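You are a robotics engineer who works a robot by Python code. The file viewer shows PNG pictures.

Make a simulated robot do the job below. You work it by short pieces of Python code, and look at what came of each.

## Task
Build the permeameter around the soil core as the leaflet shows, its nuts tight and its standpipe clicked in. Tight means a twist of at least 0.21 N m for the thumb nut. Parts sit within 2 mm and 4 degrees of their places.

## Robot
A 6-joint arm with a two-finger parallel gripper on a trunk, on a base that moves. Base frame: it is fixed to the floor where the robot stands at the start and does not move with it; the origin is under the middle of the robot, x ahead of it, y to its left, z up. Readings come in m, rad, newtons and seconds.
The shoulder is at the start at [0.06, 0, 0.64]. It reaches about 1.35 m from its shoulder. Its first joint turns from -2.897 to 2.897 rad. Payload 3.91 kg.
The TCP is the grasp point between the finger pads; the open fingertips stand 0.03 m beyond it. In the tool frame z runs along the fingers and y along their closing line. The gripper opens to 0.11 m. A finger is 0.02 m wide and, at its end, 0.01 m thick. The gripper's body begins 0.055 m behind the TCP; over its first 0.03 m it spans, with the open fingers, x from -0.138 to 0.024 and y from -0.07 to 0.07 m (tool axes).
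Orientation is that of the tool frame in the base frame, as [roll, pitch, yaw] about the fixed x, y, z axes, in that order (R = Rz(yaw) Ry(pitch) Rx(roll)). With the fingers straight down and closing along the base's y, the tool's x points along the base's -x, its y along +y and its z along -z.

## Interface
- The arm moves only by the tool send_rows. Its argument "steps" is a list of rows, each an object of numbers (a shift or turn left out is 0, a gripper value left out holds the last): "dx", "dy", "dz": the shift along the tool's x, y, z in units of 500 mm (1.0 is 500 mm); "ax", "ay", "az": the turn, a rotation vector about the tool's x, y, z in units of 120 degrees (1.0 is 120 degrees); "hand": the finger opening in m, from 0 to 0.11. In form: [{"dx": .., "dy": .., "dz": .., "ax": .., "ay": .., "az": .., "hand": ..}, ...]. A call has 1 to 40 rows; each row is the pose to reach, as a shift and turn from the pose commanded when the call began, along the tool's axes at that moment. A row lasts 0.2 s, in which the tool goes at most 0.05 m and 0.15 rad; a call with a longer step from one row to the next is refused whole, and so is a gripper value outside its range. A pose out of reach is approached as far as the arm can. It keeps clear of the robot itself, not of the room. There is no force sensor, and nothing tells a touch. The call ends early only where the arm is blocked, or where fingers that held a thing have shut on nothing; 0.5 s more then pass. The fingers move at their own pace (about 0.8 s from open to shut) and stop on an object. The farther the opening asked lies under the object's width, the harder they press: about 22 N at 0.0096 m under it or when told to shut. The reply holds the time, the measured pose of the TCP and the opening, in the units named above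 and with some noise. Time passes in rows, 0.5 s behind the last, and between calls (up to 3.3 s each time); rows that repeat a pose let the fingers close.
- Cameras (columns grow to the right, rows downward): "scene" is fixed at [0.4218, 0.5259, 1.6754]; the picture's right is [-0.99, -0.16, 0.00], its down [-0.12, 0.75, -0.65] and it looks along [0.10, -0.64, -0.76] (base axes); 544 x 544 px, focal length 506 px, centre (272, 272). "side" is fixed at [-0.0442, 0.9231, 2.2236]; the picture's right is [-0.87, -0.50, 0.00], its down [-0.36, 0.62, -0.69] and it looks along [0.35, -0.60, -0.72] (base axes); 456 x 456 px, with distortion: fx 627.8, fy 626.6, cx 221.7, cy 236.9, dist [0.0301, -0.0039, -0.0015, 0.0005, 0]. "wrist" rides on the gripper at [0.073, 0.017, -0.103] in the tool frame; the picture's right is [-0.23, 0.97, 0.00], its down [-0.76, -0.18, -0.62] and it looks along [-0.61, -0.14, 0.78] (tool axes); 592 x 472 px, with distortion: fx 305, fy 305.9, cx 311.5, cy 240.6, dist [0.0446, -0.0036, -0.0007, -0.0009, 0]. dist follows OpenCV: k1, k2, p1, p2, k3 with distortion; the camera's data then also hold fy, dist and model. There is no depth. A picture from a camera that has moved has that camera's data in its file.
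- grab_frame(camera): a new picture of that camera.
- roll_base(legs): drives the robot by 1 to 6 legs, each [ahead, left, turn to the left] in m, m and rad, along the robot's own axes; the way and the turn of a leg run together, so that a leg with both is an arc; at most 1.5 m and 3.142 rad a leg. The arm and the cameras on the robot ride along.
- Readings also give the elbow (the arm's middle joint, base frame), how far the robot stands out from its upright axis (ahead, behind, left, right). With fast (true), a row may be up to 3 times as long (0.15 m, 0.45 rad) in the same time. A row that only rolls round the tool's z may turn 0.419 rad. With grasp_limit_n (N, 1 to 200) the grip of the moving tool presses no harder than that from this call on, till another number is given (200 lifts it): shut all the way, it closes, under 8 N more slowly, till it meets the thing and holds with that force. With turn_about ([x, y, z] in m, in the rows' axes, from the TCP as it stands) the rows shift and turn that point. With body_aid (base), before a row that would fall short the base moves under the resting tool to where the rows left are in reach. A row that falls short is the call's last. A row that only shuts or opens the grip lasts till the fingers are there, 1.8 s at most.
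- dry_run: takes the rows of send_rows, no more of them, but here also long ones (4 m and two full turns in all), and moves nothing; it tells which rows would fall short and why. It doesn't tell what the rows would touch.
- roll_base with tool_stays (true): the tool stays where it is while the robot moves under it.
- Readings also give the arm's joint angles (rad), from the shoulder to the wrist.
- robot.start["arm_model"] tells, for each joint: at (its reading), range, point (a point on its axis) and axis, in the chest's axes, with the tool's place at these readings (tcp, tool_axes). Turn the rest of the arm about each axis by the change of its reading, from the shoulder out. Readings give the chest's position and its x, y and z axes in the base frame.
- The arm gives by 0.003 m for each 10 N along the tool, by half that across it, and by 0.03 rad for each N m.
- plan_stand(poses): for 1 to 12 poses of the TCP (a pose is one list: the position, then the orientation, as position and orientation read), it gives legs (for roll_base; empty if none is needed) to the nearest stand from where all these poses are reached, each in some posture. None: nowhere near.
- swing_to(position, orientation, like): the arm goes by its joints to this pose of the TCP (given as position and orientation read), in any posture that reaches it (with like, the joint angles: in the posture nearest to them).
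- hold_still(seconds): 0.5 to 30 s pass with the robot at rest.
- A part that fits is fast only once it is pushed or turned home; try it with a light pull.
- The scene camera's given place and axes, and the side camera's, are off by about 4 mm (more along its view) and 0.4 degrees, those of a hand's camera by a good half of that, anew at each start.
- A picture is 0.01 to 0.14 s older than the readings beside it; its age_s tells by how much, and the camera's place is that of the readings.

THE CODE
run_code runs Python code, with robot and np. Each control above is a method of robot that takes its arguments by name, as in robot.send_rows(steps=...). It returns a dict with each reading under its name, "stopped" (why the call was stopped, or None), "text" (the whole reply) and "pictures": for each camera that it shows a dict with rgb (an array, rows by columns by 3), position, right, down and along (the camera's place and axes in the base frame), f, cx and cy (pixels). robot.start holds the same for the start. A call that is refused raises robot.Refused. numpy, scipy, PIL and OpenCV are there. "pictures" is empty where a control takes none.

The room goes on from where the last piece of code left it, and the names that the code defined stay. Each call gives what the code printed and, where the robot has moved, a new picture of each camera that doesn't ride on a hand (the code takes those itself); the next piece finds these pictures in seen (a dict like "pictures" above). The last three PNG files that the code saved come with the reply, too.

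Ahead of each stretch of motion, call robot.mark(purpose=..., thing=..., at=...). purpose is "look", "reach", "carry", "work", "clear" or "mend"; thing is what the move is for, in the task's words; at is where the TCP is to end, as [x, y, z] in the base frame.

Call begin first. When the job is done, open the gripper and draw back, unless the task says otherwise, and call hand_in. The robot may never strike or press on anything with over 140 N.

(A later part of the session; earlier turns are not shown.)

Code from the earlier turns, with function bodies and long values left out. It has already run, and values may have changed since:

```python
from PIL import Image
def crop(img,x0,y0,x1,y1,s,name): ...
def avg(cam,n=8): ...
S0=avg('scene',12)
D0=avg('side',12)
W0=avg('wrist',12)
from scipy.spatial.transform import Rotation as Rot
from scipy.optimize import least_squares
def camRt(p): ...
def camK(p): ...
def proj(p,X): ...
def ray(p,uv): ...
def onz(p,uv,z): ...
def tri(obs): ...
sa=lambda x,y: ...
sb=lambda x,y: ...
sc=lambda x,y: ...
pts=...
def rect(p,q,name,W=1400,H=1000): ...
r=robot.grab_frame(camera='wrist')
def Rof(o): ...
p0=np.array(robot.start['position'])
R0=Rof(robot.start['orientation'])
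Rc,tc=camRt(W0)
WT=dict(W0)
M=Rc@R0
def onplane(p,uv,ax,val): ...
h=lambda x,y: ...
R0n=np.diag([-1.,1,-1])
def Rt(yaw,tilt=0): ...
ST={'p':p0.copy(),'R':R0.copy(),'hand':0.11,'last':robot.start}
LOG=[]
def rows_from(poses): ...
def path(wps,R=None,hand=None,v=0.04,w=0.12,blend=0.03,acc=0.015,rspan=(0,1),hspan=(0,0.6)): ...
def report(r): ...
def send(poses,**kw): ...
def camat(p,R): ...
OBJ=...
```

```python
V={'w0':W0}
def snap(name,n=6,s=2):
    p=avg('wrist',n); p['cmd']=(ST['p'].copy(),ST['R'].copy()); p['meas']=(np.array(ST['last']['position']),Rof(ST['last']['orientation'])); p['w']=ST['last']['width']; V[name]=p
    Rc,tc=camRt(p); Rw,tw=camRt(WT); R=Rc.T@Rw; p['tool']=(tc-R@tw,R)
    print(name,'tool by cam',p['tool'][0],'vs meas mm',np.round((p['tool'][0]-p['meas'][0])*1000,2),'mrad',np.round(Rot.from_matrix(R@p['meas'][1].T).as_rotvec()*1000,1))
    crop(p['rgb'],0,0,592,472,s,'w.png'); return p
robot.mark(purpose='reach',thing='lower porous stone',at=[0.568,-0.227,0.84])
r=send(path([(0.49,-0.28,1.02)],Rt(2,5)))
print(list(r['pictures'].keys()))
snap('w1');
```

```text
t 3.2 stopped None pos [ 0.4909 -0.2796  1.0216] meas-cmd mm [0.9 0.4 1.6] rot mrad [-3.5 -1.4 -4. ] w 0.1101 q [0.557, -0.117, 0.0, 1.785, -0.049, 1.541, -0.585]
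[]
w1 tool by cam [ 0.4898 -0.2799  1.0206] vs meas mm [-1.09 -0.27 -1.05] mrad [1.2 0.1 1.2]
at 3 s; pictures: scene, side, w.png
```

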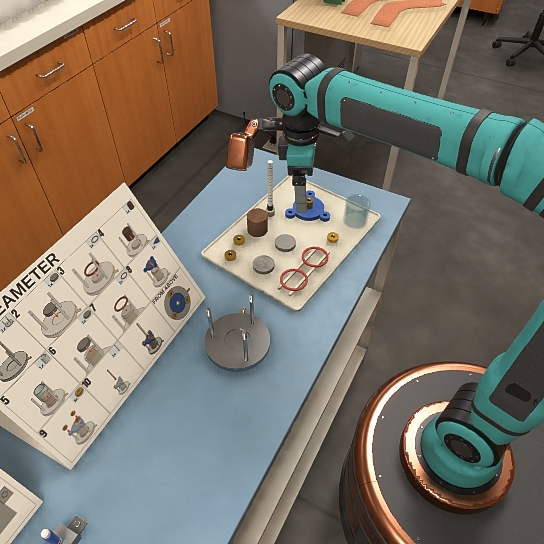

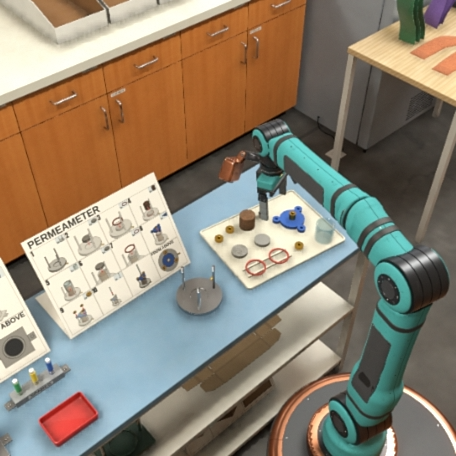

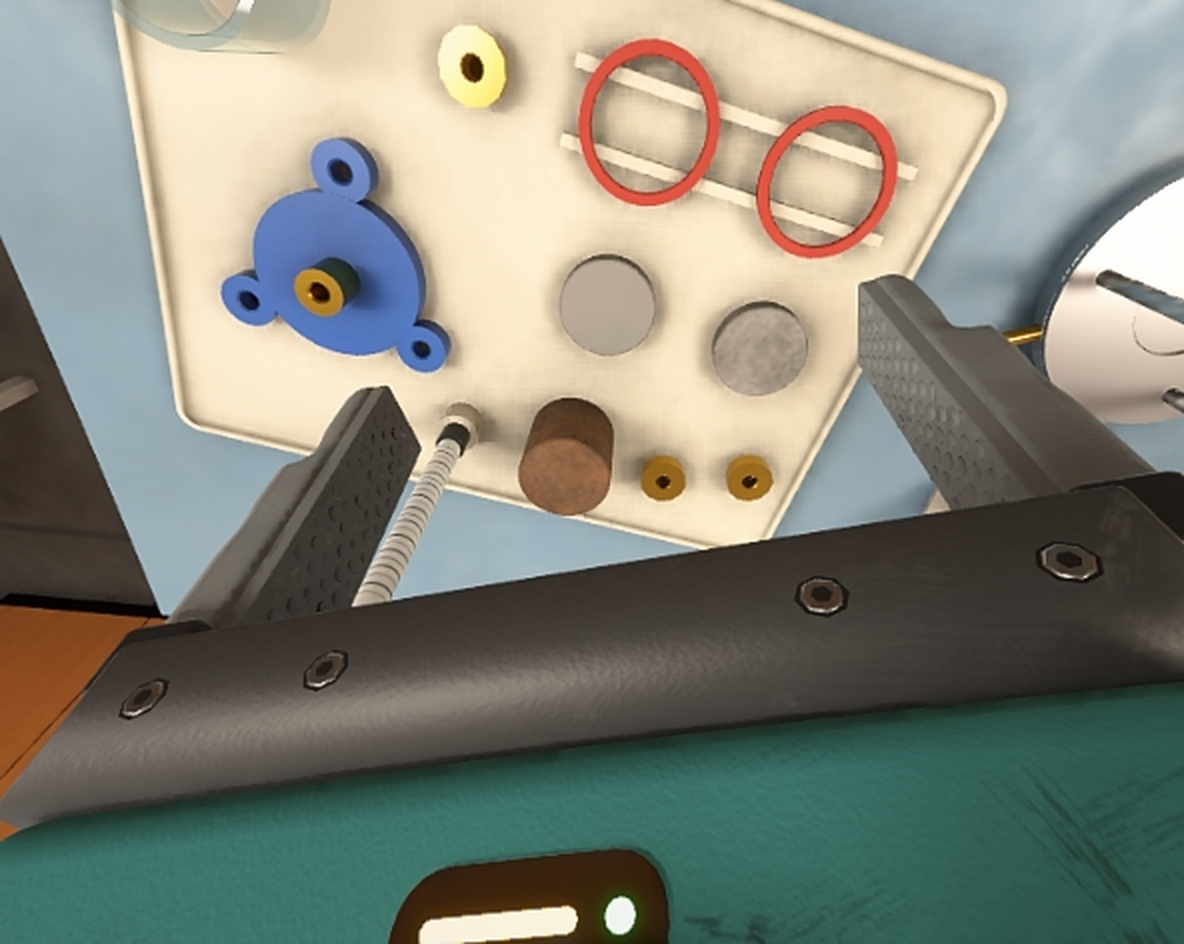

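```python
from scipy.ndimage import map_coordinates, gaussian_filter1d
from PIL import ImageDraw
V['S0']=S0; V['D0']=D0; S0['kind']='scene'; D0['kind']='side'
CAL={'wrist':np.zeros(6),'scene':np.zeros(6),'side':np.zeros(6)}
def cc(p,cal=None):
    c=(cal or CAL)[p.get('kind','wrist')]; R,t=camRt(p); q={k:p[k] for k in('f','cx','cy','fy','dist','rgb') if k in p}
    q['position']=t+R.T@c[:3]+p.get('dt',0); R2=Rot.from_rotvec(c[3:]).as_matrix()@R
    q['right'],q['down'],q['along']=R2; return q
def circ(c,th): return np.c_[c[0]+c[3]*np.cos(th),c[1]+c[3]*np.sin(th),np.full(len(th),c[2])]
def edges(p,c,arcs=((0,360),),sr=2.5,step=4,minG=6,raw=False):
    q=p if raw else cc(p); th=np.radians(np.concatenate([np.arange(a,b,step) for a,b in arcs]))
    uv=proj(q,circ(c,th)); uv2=proj(q,circ(c,th+1e-3)); tg=uv2-uv; tg/=np.linalg.norm(tg,axis=1,keepdims=True); n=np.c_[tg[:,1],-tg[:,0]]
    return edge_search(p,uv,n,sr,minG)
def edge_search(p,uv,n,sr=2.5,minG=6):
    s=np.arange(-sr-1.5,sr+1.51,0.1); out=[]; H,W=p['rgb'].shape[:2]
    if 'spl' not in p:
        from scipy.ndimage import spline_filter
        p['spl']=[spline_filter(p['rgb'][...,k].astype(float)) for k in range(3)]
    for u,nn in zip(uv,n):
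        if not(3<u[0]<W-4 and 3<u[1]<H-4): continue
        xy=u+s[:,None]*nn
        pr=np.array([map_coordinates(p['spl'][k],[xy[:,1],xy[:,0]],order=3,prefilter=False,mode='nearest') for k in range(3)])
        g=np.linalg.norm(gaussian_filter1d(pr,3,axis=1,order=1),axis=0)*10
        idx=[i for i in range(1,len(s)-1) if abs(s[i])<=sr and g[i]>=g[i-1] and g[i]>g[i+1] and g[i]>minG]
        if not idx: continue
        i=max(idx,key=lambda i:g[i]*np.exp(-.5*(s[i]/sr)**2)); out.append(xy[i])
    return np.array(out).reshape(-1,2)
def cres(q,c,E):
    X=onz(q,E,c[2]); th=np.arctan2(X[:,1]-c[1],X[:,0]-c[0]); uv=proj(q,circ(c,th)); tg=proj(q,circ(c,th+1e-3))-uv; tg/=np.linalg.norm(tg,axis=1,keepdims=True)
    return (E-uv)[:,0]*tg[:,1]-(E-uv)[:,1]*tg[:,0]
def fit1(p,c,arcs=((0,360),),free=(0,1,3),srs=(3,2,1.2),step=4,minG=6):
    c=np.array(c,float); q=cc(p); free=list(free)
    for sr in srs:
        E=edges(p,c,arcs,sr,step,minG)
        def f(x): d=c.copy(); d[free]=x; return cres(q,d,E)
        c[free]=least_squares(f,c[free],loss='cauchy',f_scale=0.3,x_scale=1e-3).x
    r=cres(q,c,E); k=np.abs(r)<0.6
    return c,E[k],float(np.std(r[k]))
def show(p,box,s,name,circles=(),pts=(),lines=()):
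    x0,y0,x1,y1=box; a=Image.fromarray(np.asarray(p['rgb']).astype(np.uint8)).crop(box).resize((int((x1-x0)*s),int((y1-y0)*s)),Image.BICUBIC); d=ImageDraw.Draw(a); q=cc(p)
    T=lambda uv:(np.atleast_2d(uv)+.5-[x0,y0])*s
    for c in circles:
        for u in T(proj(q,circ(c,np.linspace(0,2*np.pi,90)))): d.point([tuple(u),(u[0]+1,u[1]),(u[0],u[1]+1)],fill=(0,255,0))
    for E in pts:
        for u in T(E): d.ellipse([u[0]-1,u[1]-1,u[0]+1,u[1]+1],fill=(255,0,255))
    for L in lines: d.line([tuple(u) for u in T(proj(q,L))],fill=(0,255,255))
    a.save(name)
w1=V['w1']
c1={'stoneA':((760,351),.816,.025),'stoneB':((607,306),.816,.025),'ring1':((649,123),.818,.032),'ring2':((827,182),.818,.032),'core':((565,472),.858,.025),'nut1':((750,482),.821,.0135),'nut2':((662,482),.821,.0135),'nut3':((472,67),.821,.0135),
'boss':((319,293),.842,.01),'lugfar':((248,300),.819,.012),'lugL':((422,349),.819,.012),'lugR':((340,172),.819,.012)}
for k,(uv,z,r) in c1.items():
    X=onz(w1,h(*uv),z)[0]; s=f'{k} {X}'
    kk={'boss':'captop'}.get(k,k); a,b,c=pts[kk]
    s+=' S+w1 %s %s'%tri([(S0,sa(*a)),(w1,h(*uv))])
    if c: s+=' w0+w1 %s %s'%tri([(W0,sc(*c)),(w1,h(*uv))])
    print(s.replace('np.float64',''))
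crop(w1['rgb'],100,0,330,270,4.5,'a.png');crop(w1['rgb'],250,0,480,270,4.5,'b.png')
```

```text
stoneA [ 0.5618 -0.2239  0.816 ] S+w1 [ 0.562  -0.2249  0.8207] [(2.1), (2.1)]
stoneB [ 0.5223 -0.2996  0.816 ] S+w1 [ 0.5232 -0.2996  0.8208] [(2.3), (2.3)]
ring1 [ 0.4474 -0.2643  0.818 ] S+w1 [ 0.4492 -0.2644  0.8211] [(2.0), (2.0)] w0+w1 [ 0.4478 -0.2647  0.819 ] [(0.6), (0.6)]
ring2 [ 0.4861 -0.1889  0.818 ] S+w1 [ 0.4879 -0.1895  0.8201] [(2.2), (2.2)]
core [ 0.5919 -0.3357  0.858 ] S+w1 [ 0.5961 -0.3377  0.8569] [(3.2), (3.2)]
nut1 [ 0.642  -0.2366  0.821 ] S+w1 [ 0.6423 -0.2374  0.8238] [(1.9), (1.9)]
nut2 [ 0.6323 -0.289   0.821 ] S+w1 [ 0.6335 -0.2896  0.8224] [(1.9), (1.9)]
nut3 [ 0.414 -0.333  0.821] S+w1 [ 0.4153 -0.3316  0.8272] [(1.1), (1.1)] w0+w1 [ 0.4145 -0.3336  0.8205] [(0.7), (0.7)]
boss [ 0.4837 -0.4285  0.842 ] S+w1 [ 0.4839 -0.425   0.8493] [(1.7), (1.7)] w0+w1 [ 0.4844 -0.4298  0.8406] [(0.6), (0.6)]
lugfar [ 0.4852 -0.4787  0.819 ] S+w1 [ 0.4859 -0.4747  0.8262] [(2.1), (2.1)] w0+w1 [ 0.4861 -0.4802  0.8179] [(0.8), (0.8)]
lugL [ 0.5256 -0.4018  0.819 ] S+w1 [ 0.5268 -0.4014  0.822 ] [(2.1), (2.1)] w0+w1 [ 0.5271 -0.4033  0.8171] [(1.0), (1.0)]
lugR [ 0.4397 -0.4059  0.819 ] S+w1 [ 0.4407 -0.4037  0.8239] [(1.2), (1.2)] w0+w1 [ 0.4399 -0.4069  0.8169] [(0.1), (0.1)]
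at 3 s; pictures: a.png, b.png
```

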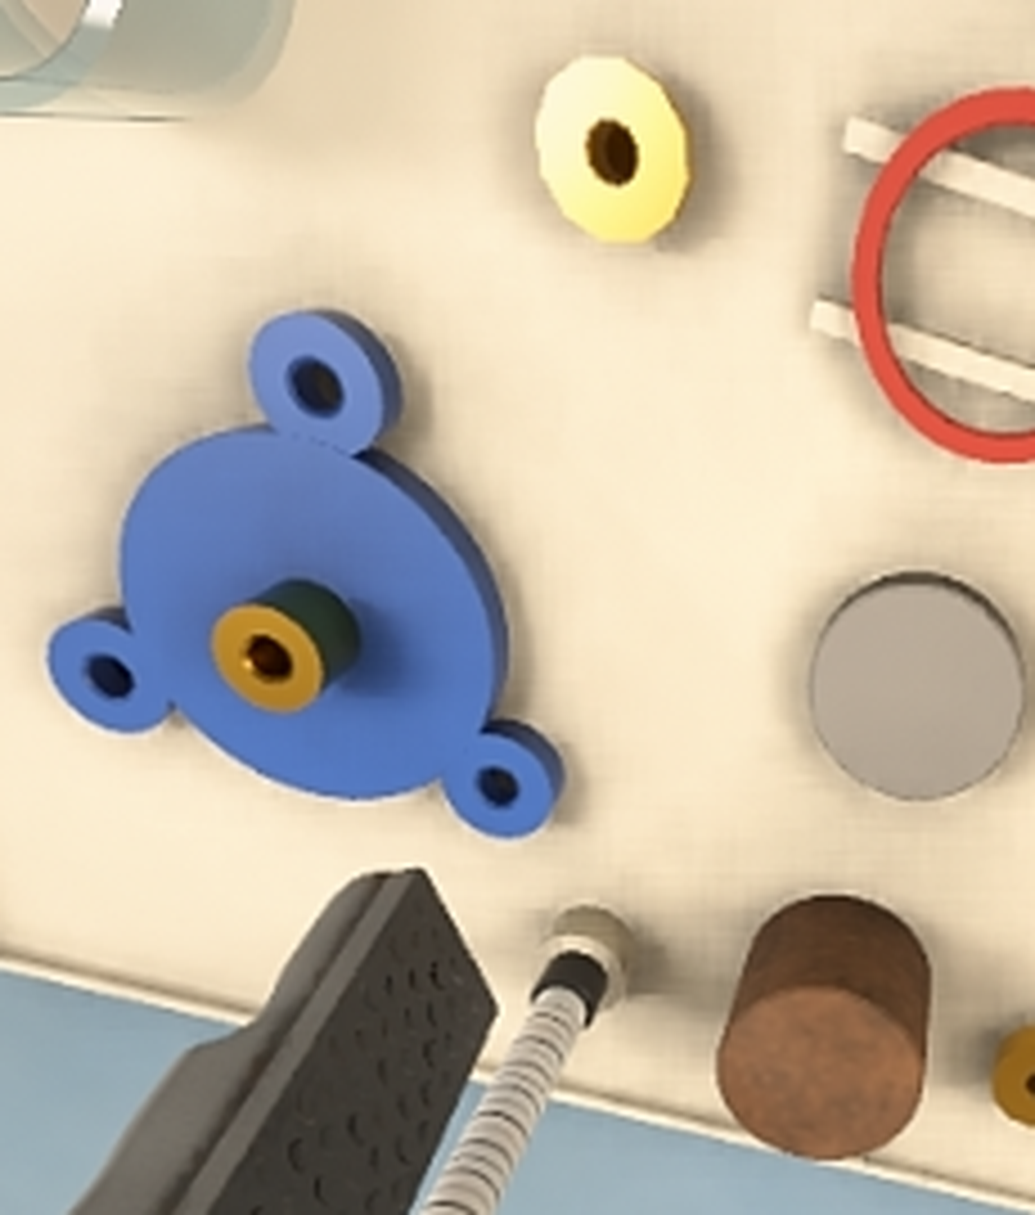

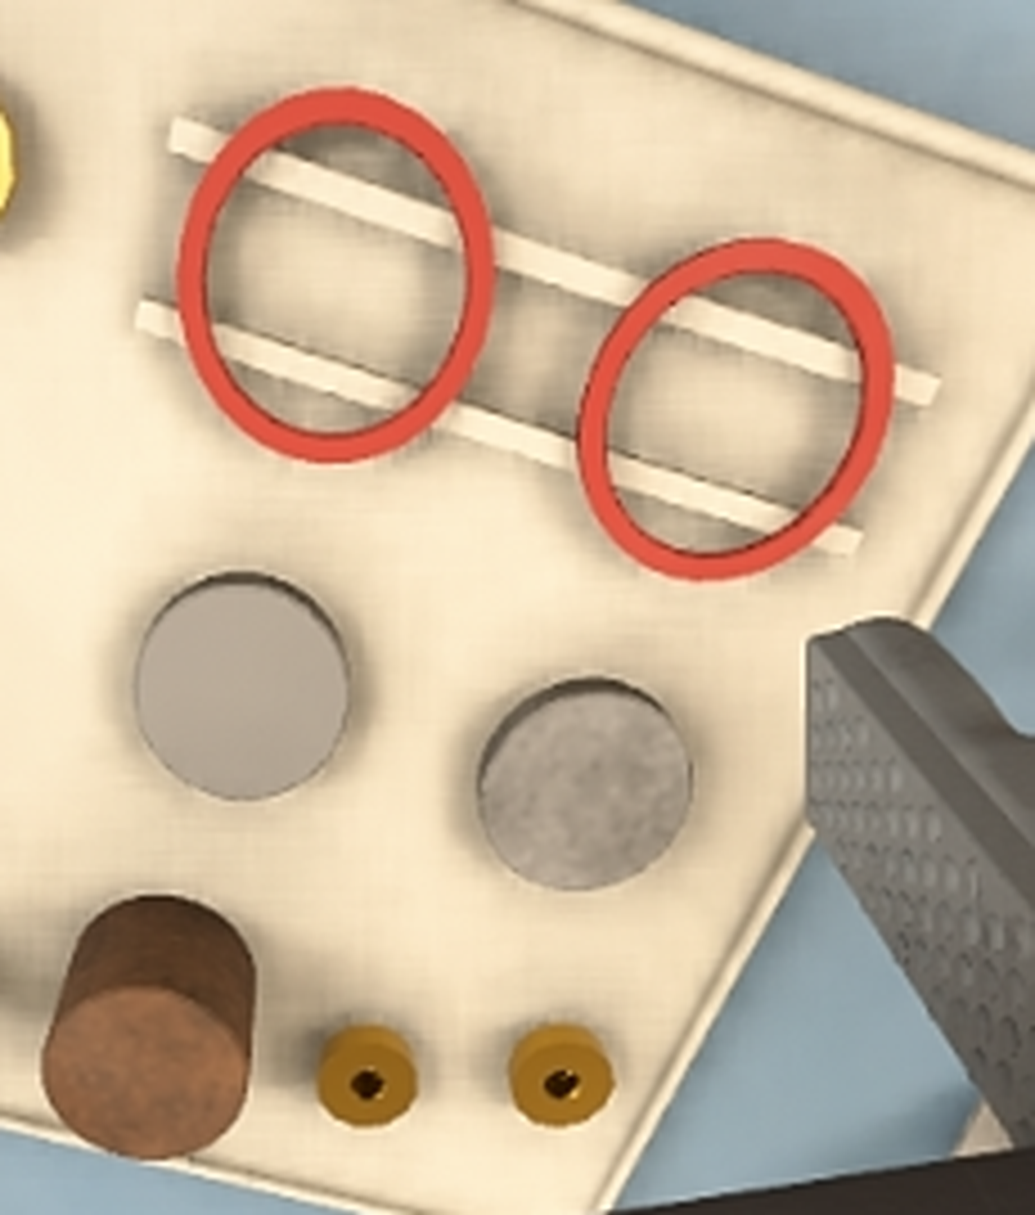

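```python
r=send(path([(0.566,-0.2243,0.94),(0.566,-0.2243,0.885)],Rt(2.7,8),hand=0.07,hspan=(0.05,1)))
w2=snap('w2')
```

```text
t 5.1 stopped None pos [ 0.567  -0.2241  0.8852] meas-cmd mm [1.  0.2 0.2] rot mrad [-3.5 -1.8  3. ] w 0.07 q [0.396, -0.002, 0.0, 1.918, -0.061, 1.347, -0.428]
w2 tool by cam [ 0.5653 -0.2258  0.8851] vs meas mm [-1.73 -1.69 -0.09] mrad [2.2 1.6 1.8]
at 5 s; pictures: scene, side, w.png
```

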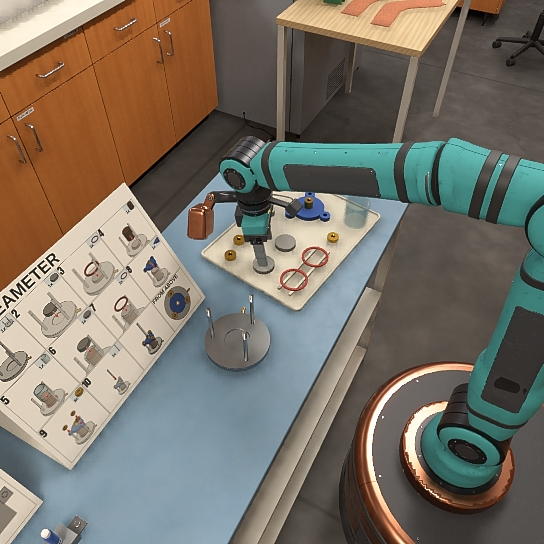

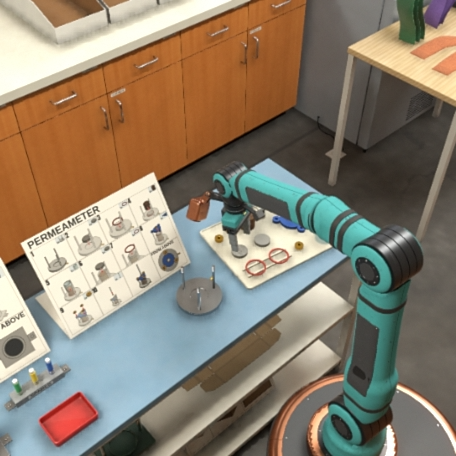

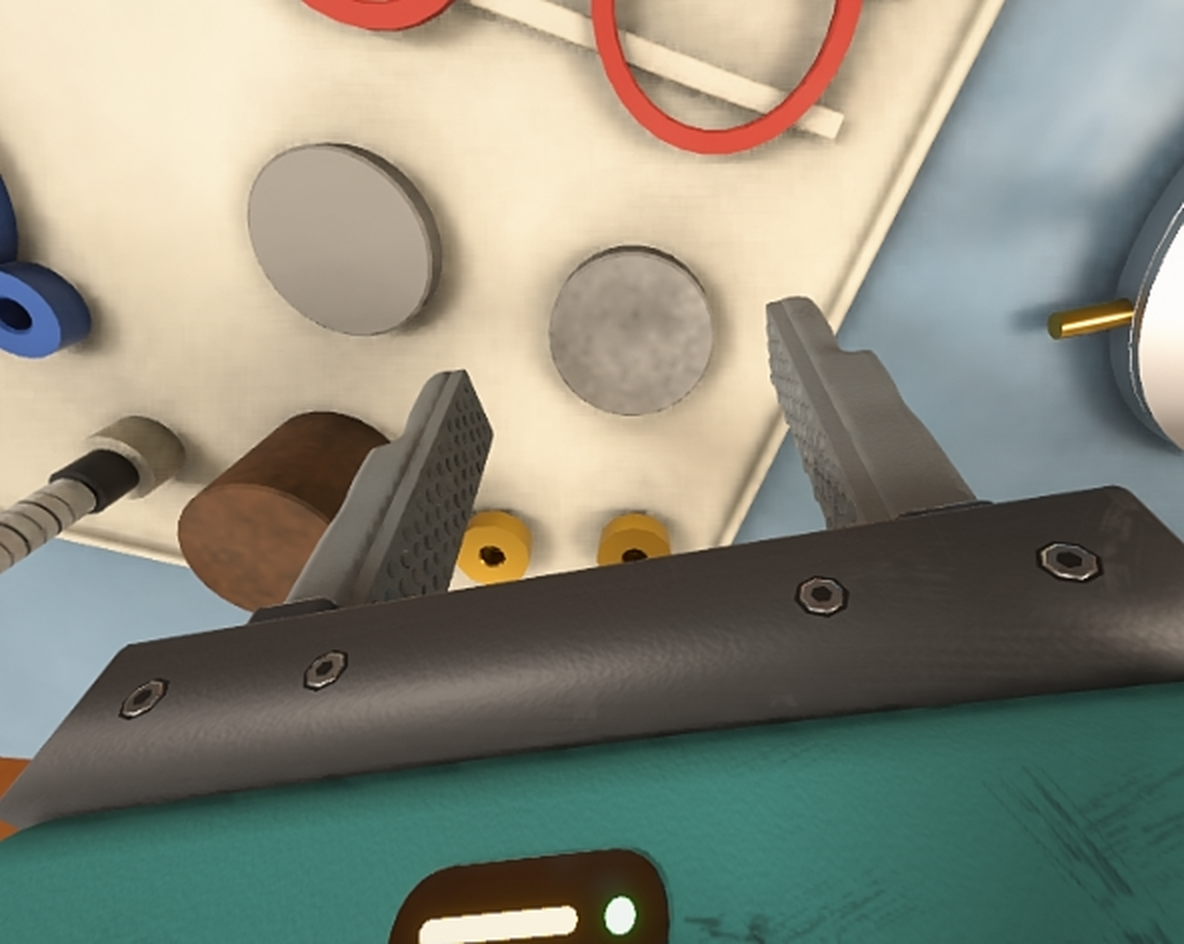

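```python
C={'stoneA':[0.5618,-0.2239,.816,.025],'stoneB':[0.5223,-0.2996,.816,.025],'ring1':[0.4474,-0.2643,.818,.0318],'ring2':[0.4861,-0.1889,.818,.0318],
'ring1i':[0.4474,-0.2643,.818,.0265],'ring2i':[0.4861,-0.1889,.818,.0265],
'core':[0.5935,-0.337,.854,.025],'nut1':[0.642,-0.2366,.821,.013],'nut2':[0.6323,-0.289,.821,.013],'nut3':[0.414,-0.333,.821,.013],
'boss':[0.484,-0.429,.841,.01],'lugfar':[0.4852,-0.4795,.818,.012],'lugL':[0.526,-0.4025,.818,.012],'lugR':[0.4397,-0.4063,.818,.012],'cap':[0.484,-0.4295,.818,.04]}
show(w2,(0,0,440,320),3,'a.png',C.values()); show(w1,(90,0,480,280),3,'b.png',C.values()); show(W0,(330,70,592,270),4,'c.png',C.values())
```

```text
at 5 s; pictures: a.png, b.png, c.png
```

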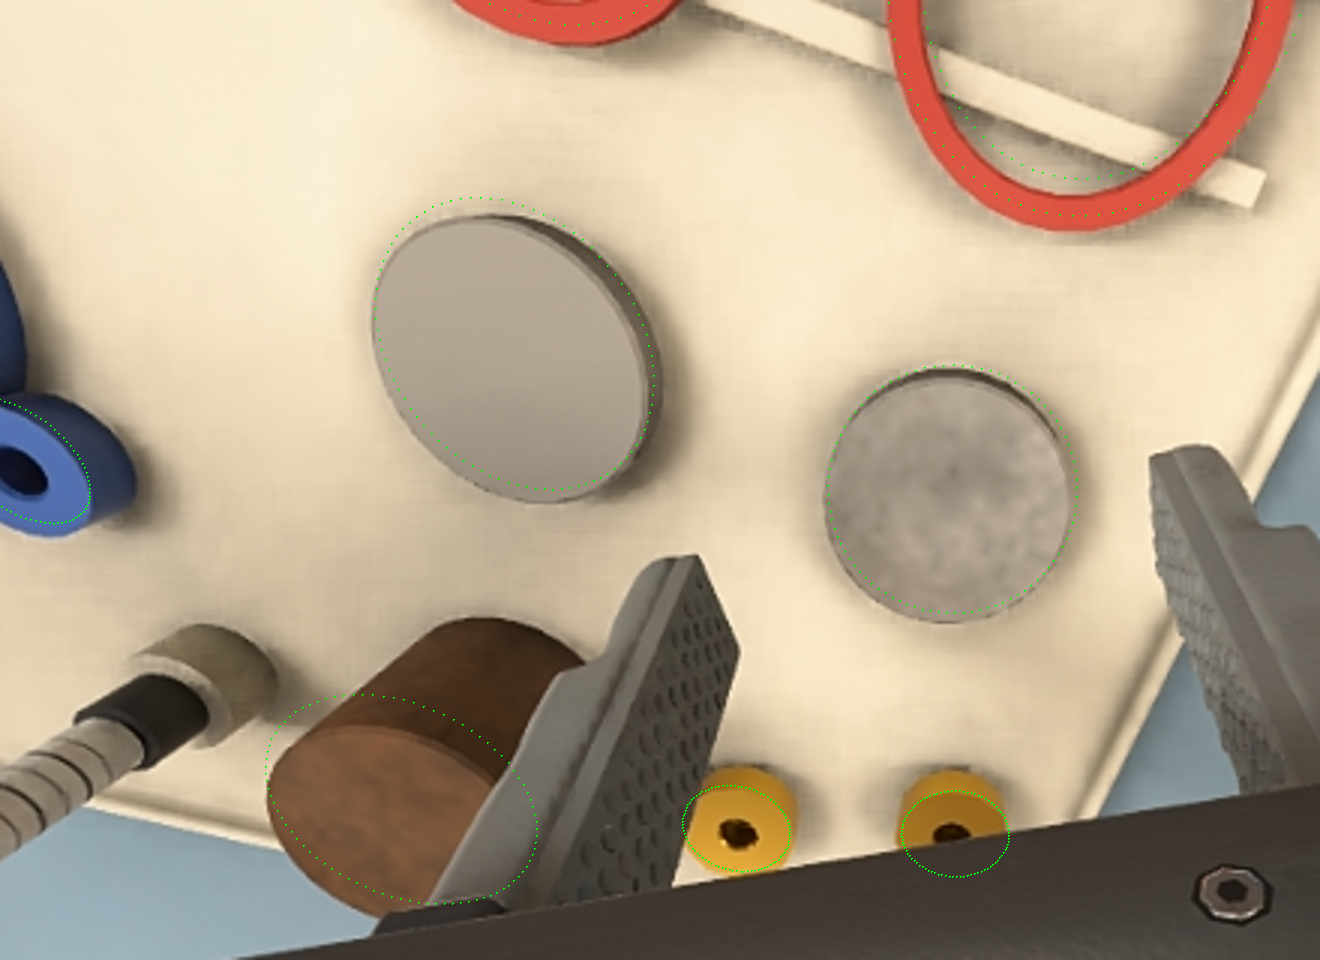

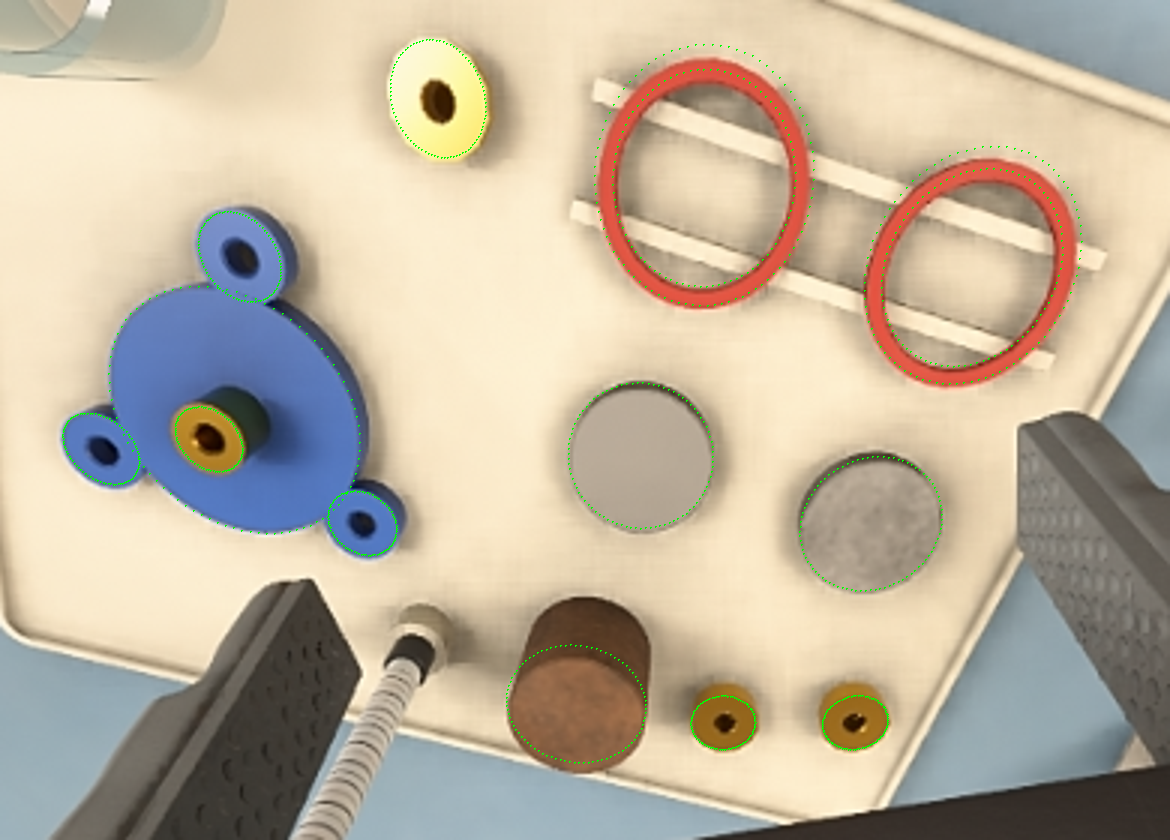

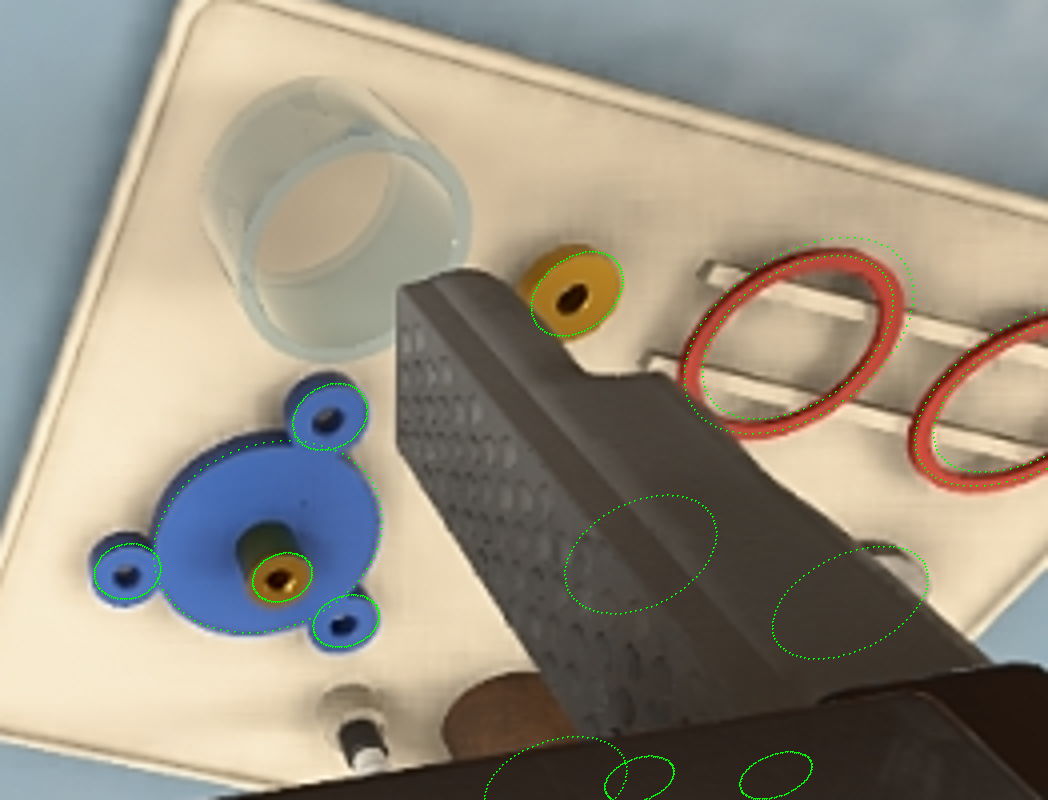

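```python
OBS={}
def obs(view,name,uv=None,arcs=((0,360),),r=None,srs=(2.5,1.5,1.0),free=(0,1,3),step=4,minG=6,c0=None):
    p=V[view]; c=np.array(C[name] if c0 is None else c0,float)
    if uv is not None: c[:2]=onz(cc(p),uv,c[2])[0][:2]
    if r: c[3]=r
    c,E,sd=fit1(p,c,arcs,free,srs,step,minG); OBS[(view,name)]=E
    print(view,name,c,len(E),round(sd,2)); return c
def showobs(view,box,s,name,circles=False):
    show(V[view],box,s,name,[C[k[1]] for k in OBS if k[0]==view] if circles else [],[E for k,E in OBS.items() if k[0]==view])
C['ring1'][:]=[0.4488,-0.2643,.818,.0305];C['ring2'][:]=[0.4872,-0.1893,.818,.0305];C['ring1i'][:]=[0.4488,-0.2643,.818,.0255];C['ring2i'][:]=[0.4872,-0.1893,.818,.0255]
for k in ['ring1','ring2','ring1i','ring2i','nut3','boss','lugfar','lugL','lugR','cap']: obs('w1',k,srs=(1.5,1.2,1))
obs('w1','stoneA',c0=[0.5622,-0.2239,.816,.0246],srs=(1.2,1,.8));obs('w1','stoneB',c0=[0.523,-0.2996,.816,.0246],srs=(1.2,1,.8))
obs('w1','core',c0=[0.5965,-0.3375,.854,.025])
obs('w1','nut1',arcs=((-90,90),));obs('w1','nut2',arcs=((-100,80),))
obs('w2','stoneA',(315.3,166),r=.0246,srs=(1.5,1,.8));obs('w2','stoneB',(169.5,121),r=.0246,srs=(3,1.5,1,.8))
obs('w2','ring2',arcs=((-80,80),),c0=[0.4892,-0.1897,.818,.0305]);obs('w2','ring2i',arcs=((-80,80),),c0=[0.4892,-0.1897,.818,.0255])
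obs('w2','nut2',arcs=((-110,70),),c0=[0.6335,-0.2885,.821,.013])
obs('w2','core',arcs=((130,350),),c0=[0.5985,-0.3385,.854,.025],srs=(4,2,1))
obs('w2','lugL',arcs=((-20,180),),c0=[0.5275,-0.4025,.818,.012],srs=(3,2,1))
obs('w0','ring1',c0=[0.4496,-0.2655,.818,.0305],srs=(1.5,1.2,1));obs('w0','ring1i',c0=[0.4496,-0.2655,.818,.0255],srs=(1.5,1.2,1))
for k in ['nut3','boss','lugfar','lugL','lugR','cap']:
    c=np.array(C[k])+[0.0012,-0.0008,0,0]; obs('w0',k,c0=c,srs=(1.2,1,.8))
showobs('w2',(0,0,440,320),3,'a.png'); showobs('w1',(90,0,480,280),3,'b.png'); showobs('w0',(330,70,592,270),4,'c.png')
```

```text
w1 ring1 [ 0.4495 -0.2647  0.818   0.0308] 90 0.14
w1 ring2 [ 0.4881 -0.1895  0.818   0.0311] 85 0.26
w1 ring1i [ 0.4493 -0.2647  0.818   0.0252] 87 0.15
w1 ring2i [ 0.488  -0.1897  0.818   0.0251] 87 0.19
w1 nut3 [ 0.4143 -0.3331  0.821   0.0138] 90 0.21
w1 boss [ 0.4839 -0.4292  0.841   0.0109] 90 0.09
w1 lugfar [ 0.486  -0.4796  0.818   0.0129] 71 0.17
w1 lugL [ 0.5264 -0.403   0.818   0.013 ] 73 0.12
w1 lugR [ 0.4399 -0.4061  0.818   0.013 ] 74 0.17
w1 cap [ 0.4841 -0.4296  0.818   0.0399] 76 0.18
w1 stoneA [ 0.5636 -0.2238  0.816   0.0251] 83 0.21
w1 stoneB [ 0.5237 -0.3003  0.816   0.0247] 86 0.29
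w1 core [ 0.5986 -0.3382  0.854   0.025 ] 85 0.24
w1 nut1 [ 0.6424 -0.2366  0.821   0.0136] 45 0.14
w1 nut2 [ 0.6329 -0.2882  0.821   0.0137] 45 0.11
w2 stoneA [ 0.5623 -0.2249  0.816   0.025 ] 56 0.3
w2 stoneB [ 0.525  -0.3017  0.816   0.0252] 87 0.15
w2 ring2 [ 0.4891 -0.1904  0.818   0.0309] 39 0.16
w2 ring2i [ 0.4895 -0.1908  0.818   0.0251] 39 0.14
w2 nut2 [ 0.6346 -0.2893  0.821   0.0134] 34 0.21
w2 core [ 0.6001 -0.3402  0.854   0.0254] 51 0.16
w2 lugL [ 0.5276 -0.4047  0.818   0.013 ] 42 0.14
w0 ring1 [ 0.4508 -0.265   0.818   0.0309] 78 0.16
w0 ring1i [ 0.4497 -0.2663  0.818   0.0248] 80 0.23
w0 nut3 [ 0.4157 -0.3337  0.821   0.0137] 66 0.13
w0 boss [ 0.4853 -0.4299  0.841   0.0108] 89 0.13
w0 lugfar [ 0.4879 -0.4799  0.818   0.0129] 75 0.14
w0 lugL [ 0.5283 -0.4031  0.818   0.013 ] 71 0.18
w0 lugR [ 0.4417 -0.4065  0.818   0.0129] 77 0.21
w0 cap [ 0.486  -0.4298  0.818   0.04  ] 74 0.16
at 5 s; pictures: a.png, b.png, c.png
```

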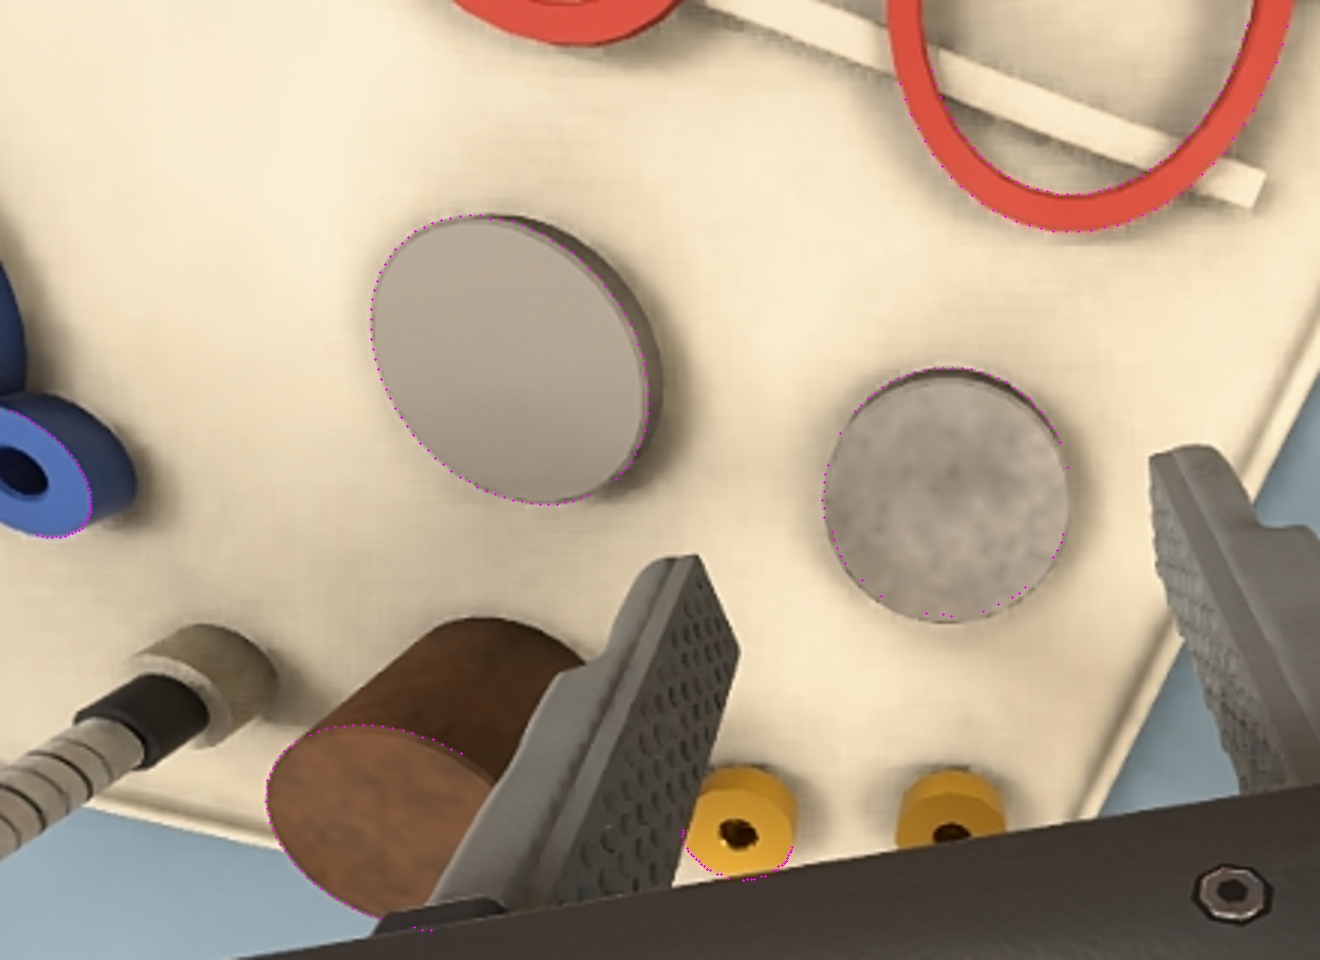

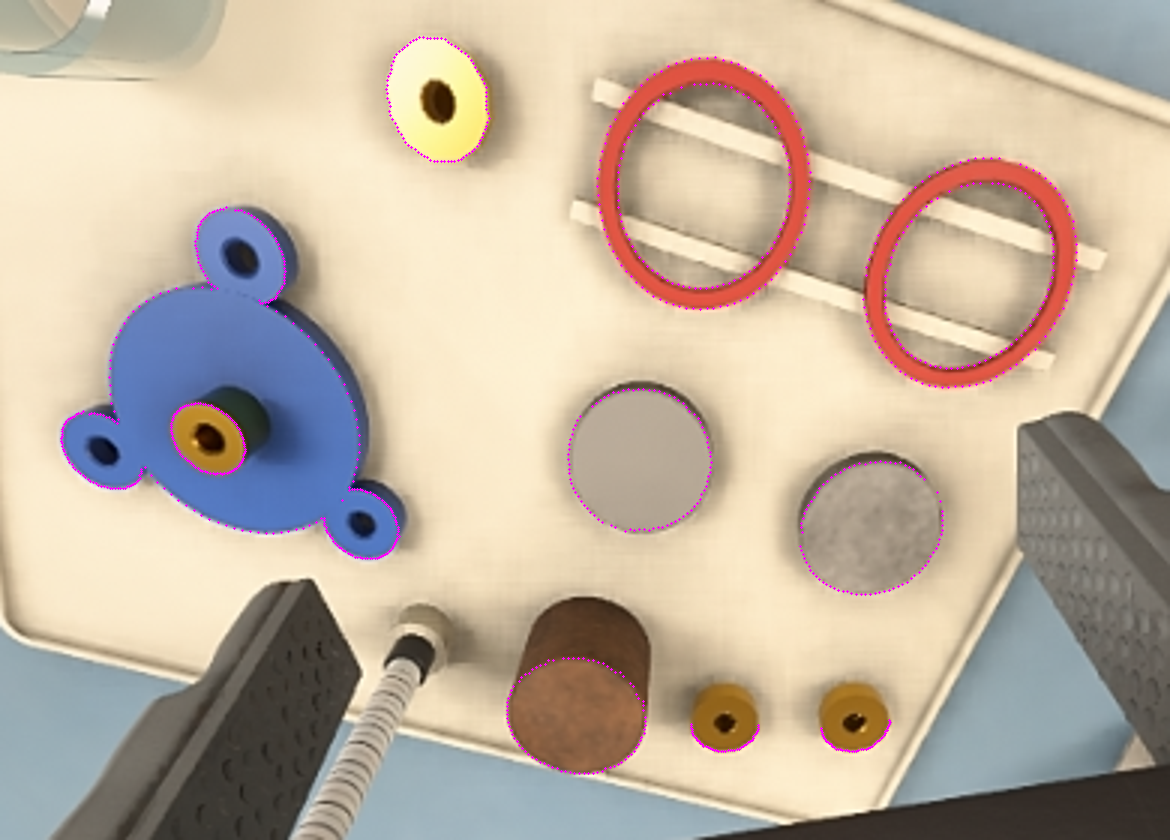

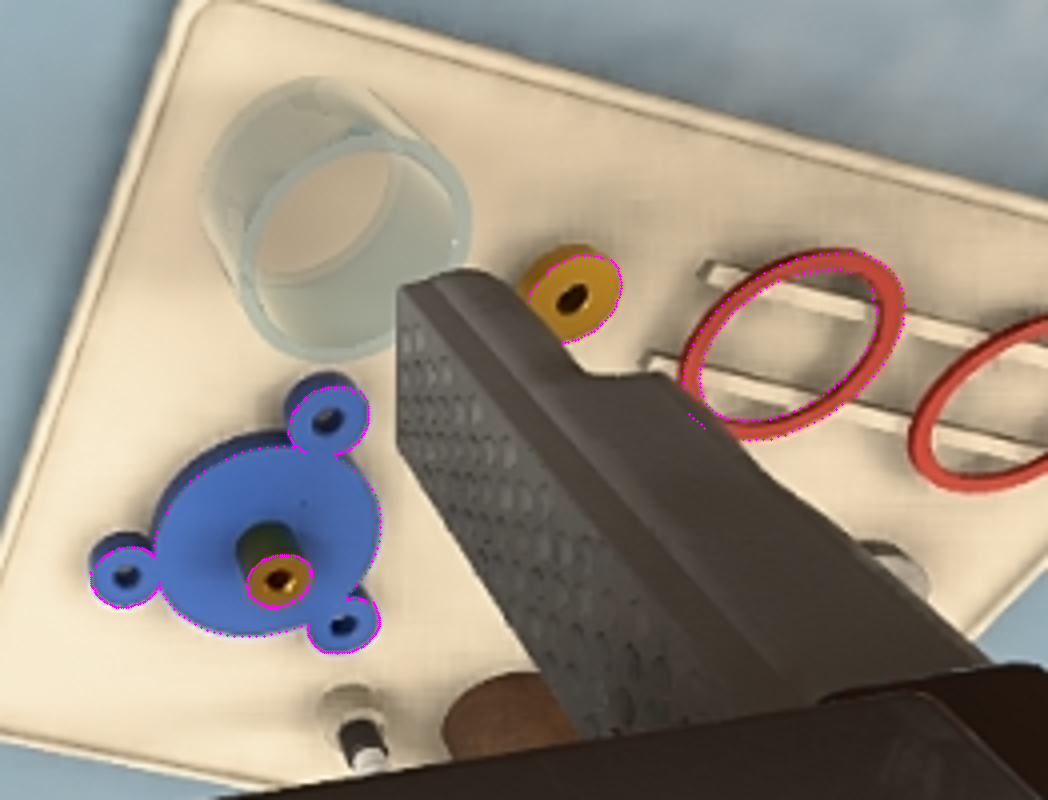

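```python
obs('w2','stoneA',c0=[0.5648,-0.2249,.816,.025],srs=(1.2,1,.8))
OBS.pop(('w0','ring1i')); OBS.pop(('w0','ring1'))
def BA(keys=None,pervw=0,fixr=None,verbose=True,extra=None,cams=('wrist',),setcal=True):
    keys=list(keys or OBS.keys()); names=sorted({k[1] for k in keys}); views=sorted({k[0] for k in keys}); fixr=fixr or {}
    nc=6*len(cams)
    x0=np.r_[np.concatenate([CAL[c] for c in cams]),np.concatenate([C[n] for n in names]),np.zeros(3*len(views) if pervw else 0)]
    def f(x,det=False):
        cal=dict(CAL); cal.update({c:x[6*i:6*i+6] for i,c in enumerate(cams)}); cs={n:x[nc+4*i:nc+4+4*i] for i,n in enumerate(names)}; Q={}
        for i,v in enumerate(views):
            Q[v]=cc(V[v],cal)
            if pervw: Q[v]['position']=Q[v]['position']+x[nc+4*len(names)+3*i:][:3]
        res={k:cres(Q[k[0]],cs[k[1]],OBS[k]) for k in keys}
        if det: return res,cs,cal
        out=[np.arcsinh(r/0.3)*0.3/0.15*np.sqrt(10/max(len(r),10)) for r in res.values()]
        for c in cams: out.append(cal[c]/(np.array([.0015,.0015,.0025,.003,.003,.003])*(1 if c=='wrist' else 1.8)))
        if pervw: out.append(x[nc+4*len(names):]/pervw)
        out.append([(cs[n][3]-r)/0.0001 for n,r in fixr.items() if n in cs])
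        if extra: out.append(extra(cal,cs))
        return np.concatenate(out)
    s=least_squares(f,x0,x_scale=1e-3,max_nfev=15); res,cs,cal=f(s.x,True); sd=np.sqrt(np.diag(np.linalg.inv(s.jac.T@s.jac)))
    print('cost',round(s.cost,1),'cal',np.round(s.x[:nc]*1000,2),'sd',np.round(sd[:nc]*1000,2))
    if pervw: print({v:np.round(s.x[nc+4*len(names)+3*i:][:3]*1000,2).tolist() for i,v in enumerate(views)})
    if verbose:
        for n in names: print(n,cs[n],{k[0]:round(float(np.sqrt(np.mean(res[k]**2))),2) for k in keys if k[1]==n})
    if setcal:
        CAL.update(cal); C.update({n:cs[n].copy() for n in names})
BA(setcal=False); BA(pervw=0.0007,setcal=False)
crop(w1['rgb'],400,120,500,220,9,'a.png');crop(w2['rgb'],355,130,455,230,9,'b.png')
a=np.hstack([w1['rgb'][175:265,150:220],w2['rgb'][175:265,185:255]]);crop(a,0,0,140,90,9,'c.png')
```

```text
w2 stoneA [ 0.5648 -0.2255  0.816   0.0246] 80 0.29
cost 260.0 cal [ 0.72  0.03  3.15 14.17  2.56 13.3 ] sd [1.49 1.33 2.29 0.72 0.36 0.48]
boss [ 0.491  -0.4321  0.8406  0.011 ] {'w1': 0.12, 'w0': 0.17}
cap [ 0.4914 -0.4324  0.8183  0.04  ] {'w1': 0.2, 'w0': 0.17}
core [ 0.6038 -0.3391  0.8555  0.0252] {'w1': 0.32, 'w2': 0.35}
lugL [ 0.5334 -0.4054  0.8184  0.0131] {'w1': 0.14, 'w2': 0.17, 'w0': 0.17}
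lugR [ 0.4469 -0.4093  0.8175  0.013 ] {'w1': 0.18, 'w0': 0.21}
lugfar [ 0.4937 -0.4823  0.8189  0.0129] {'w1': 0.17, 'w0': 0.16}
nut1 [ 0.6457 -0.2382  0.8236  0.0135] {'w1': 0.14}
nut2 [ 0.6396 -0.2898  0.8205  0.0134] {'w1': 0.15, 'w2': 0.23}
nut3 [ 0.4205 -0.3368  0.8187  0.0138] {'w1': 0.22, 'w0': 0.15}
ring1 [ 0.4549 -0.2679  0.8185  0.0306] {'w1': 0.14}
ring1i [ 0.4546 -0.2679  0.8185  0.025 ] {'w1': 0.15}
ring2 [ 0.4928 -0.1924  0.8157  0.0309] {'w1': 0.33, 'w2': 0.18}
ring2i [ 0.4931 -0.1926  0.8144  0.0252] {'w1': 0.31, 'w2': 0.17}
stoneA [ 0.5683 -0.2265  0.816   0.0246] {'w1': 0.54, 'w2': 0.35}
stoneB [ 0.5297 -0.3027  0.8156  0.0251] {'w1': 0.47, 'w2': 0.25}
cost 211.7 cal [ 0.06 -0.02  0.23 -0.63 -0.08  1.02] sd [1.5  1.49 2.44 1.72 1.52 2.  ]
{'w0': [-0.19, 0.12, 0.03], 'w1': [0.81, -0.6, 0.07], 'w2': [-0.63, 0.48, -0.09]}
boss [ 0.4848 -0.4298  0.8409  0.0109] {'w1': 0.11, 'w0': 0.17}
cap [ 0.4848 -0.4298  0.8188  0.0398] {'w1': 0.18, 'w0': 0.15}
core [ 0.5983 -0.3382  0.8555  0.025 ] {'w1': 0.27, 'w2': 0.2}
lugL [ 0.527  -0.4032  0.8187  0.0129] {'w1': 0.14, 'w2': 0.15, 'w0': 0.18}
lugR [ 0.4407 -0.4065  0.8186  0.0129] {'w1': 0.17, 'w0': 0.21}
lugfar [ 0.4868 -0.4797  0.8186  0.0129] {'w1': 0.17, 'w0': 0.15}
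nut1 [ 0.6426 -0.2372  0.8214  0.0136] {'w1': 0.14}
nut2 [ 0.6342 -0.2889  0.8203  0.0135] {'w1': 0.15, 'w2': 0.22}
nut3 [ 0.4151 -0.3338  0.821   0.0137] {'w1': 0.22, 'w0': 0.13}
ring1 [ 0.4502 -0.2653  0.8181  0.0308] {'w1': 0.14}
ring1i [ 0.45   -0.2653  0.818   0.0252] {'w1': 0.15}
ring2 [ 0.4884 -0.1901  0.8187  0.0308] {'w1': 0.38, 'w2': 0.18}
ring2i [ 0.4888 -0.1903  0.8172  0.0252] {'w1': 0.23, 'w2': 0.15}
stoneA [ 0.5637 -0.2249  0.8169  0.0246] {'w1': 0.53, 'w2': 0.33}
stoneB [ 0.5243 -0.3008  0.8167  0.025 ] {'w1': 0.47, 'w2': 0.18}
at 5 s; pictures: a.png, b.png, c.png
```

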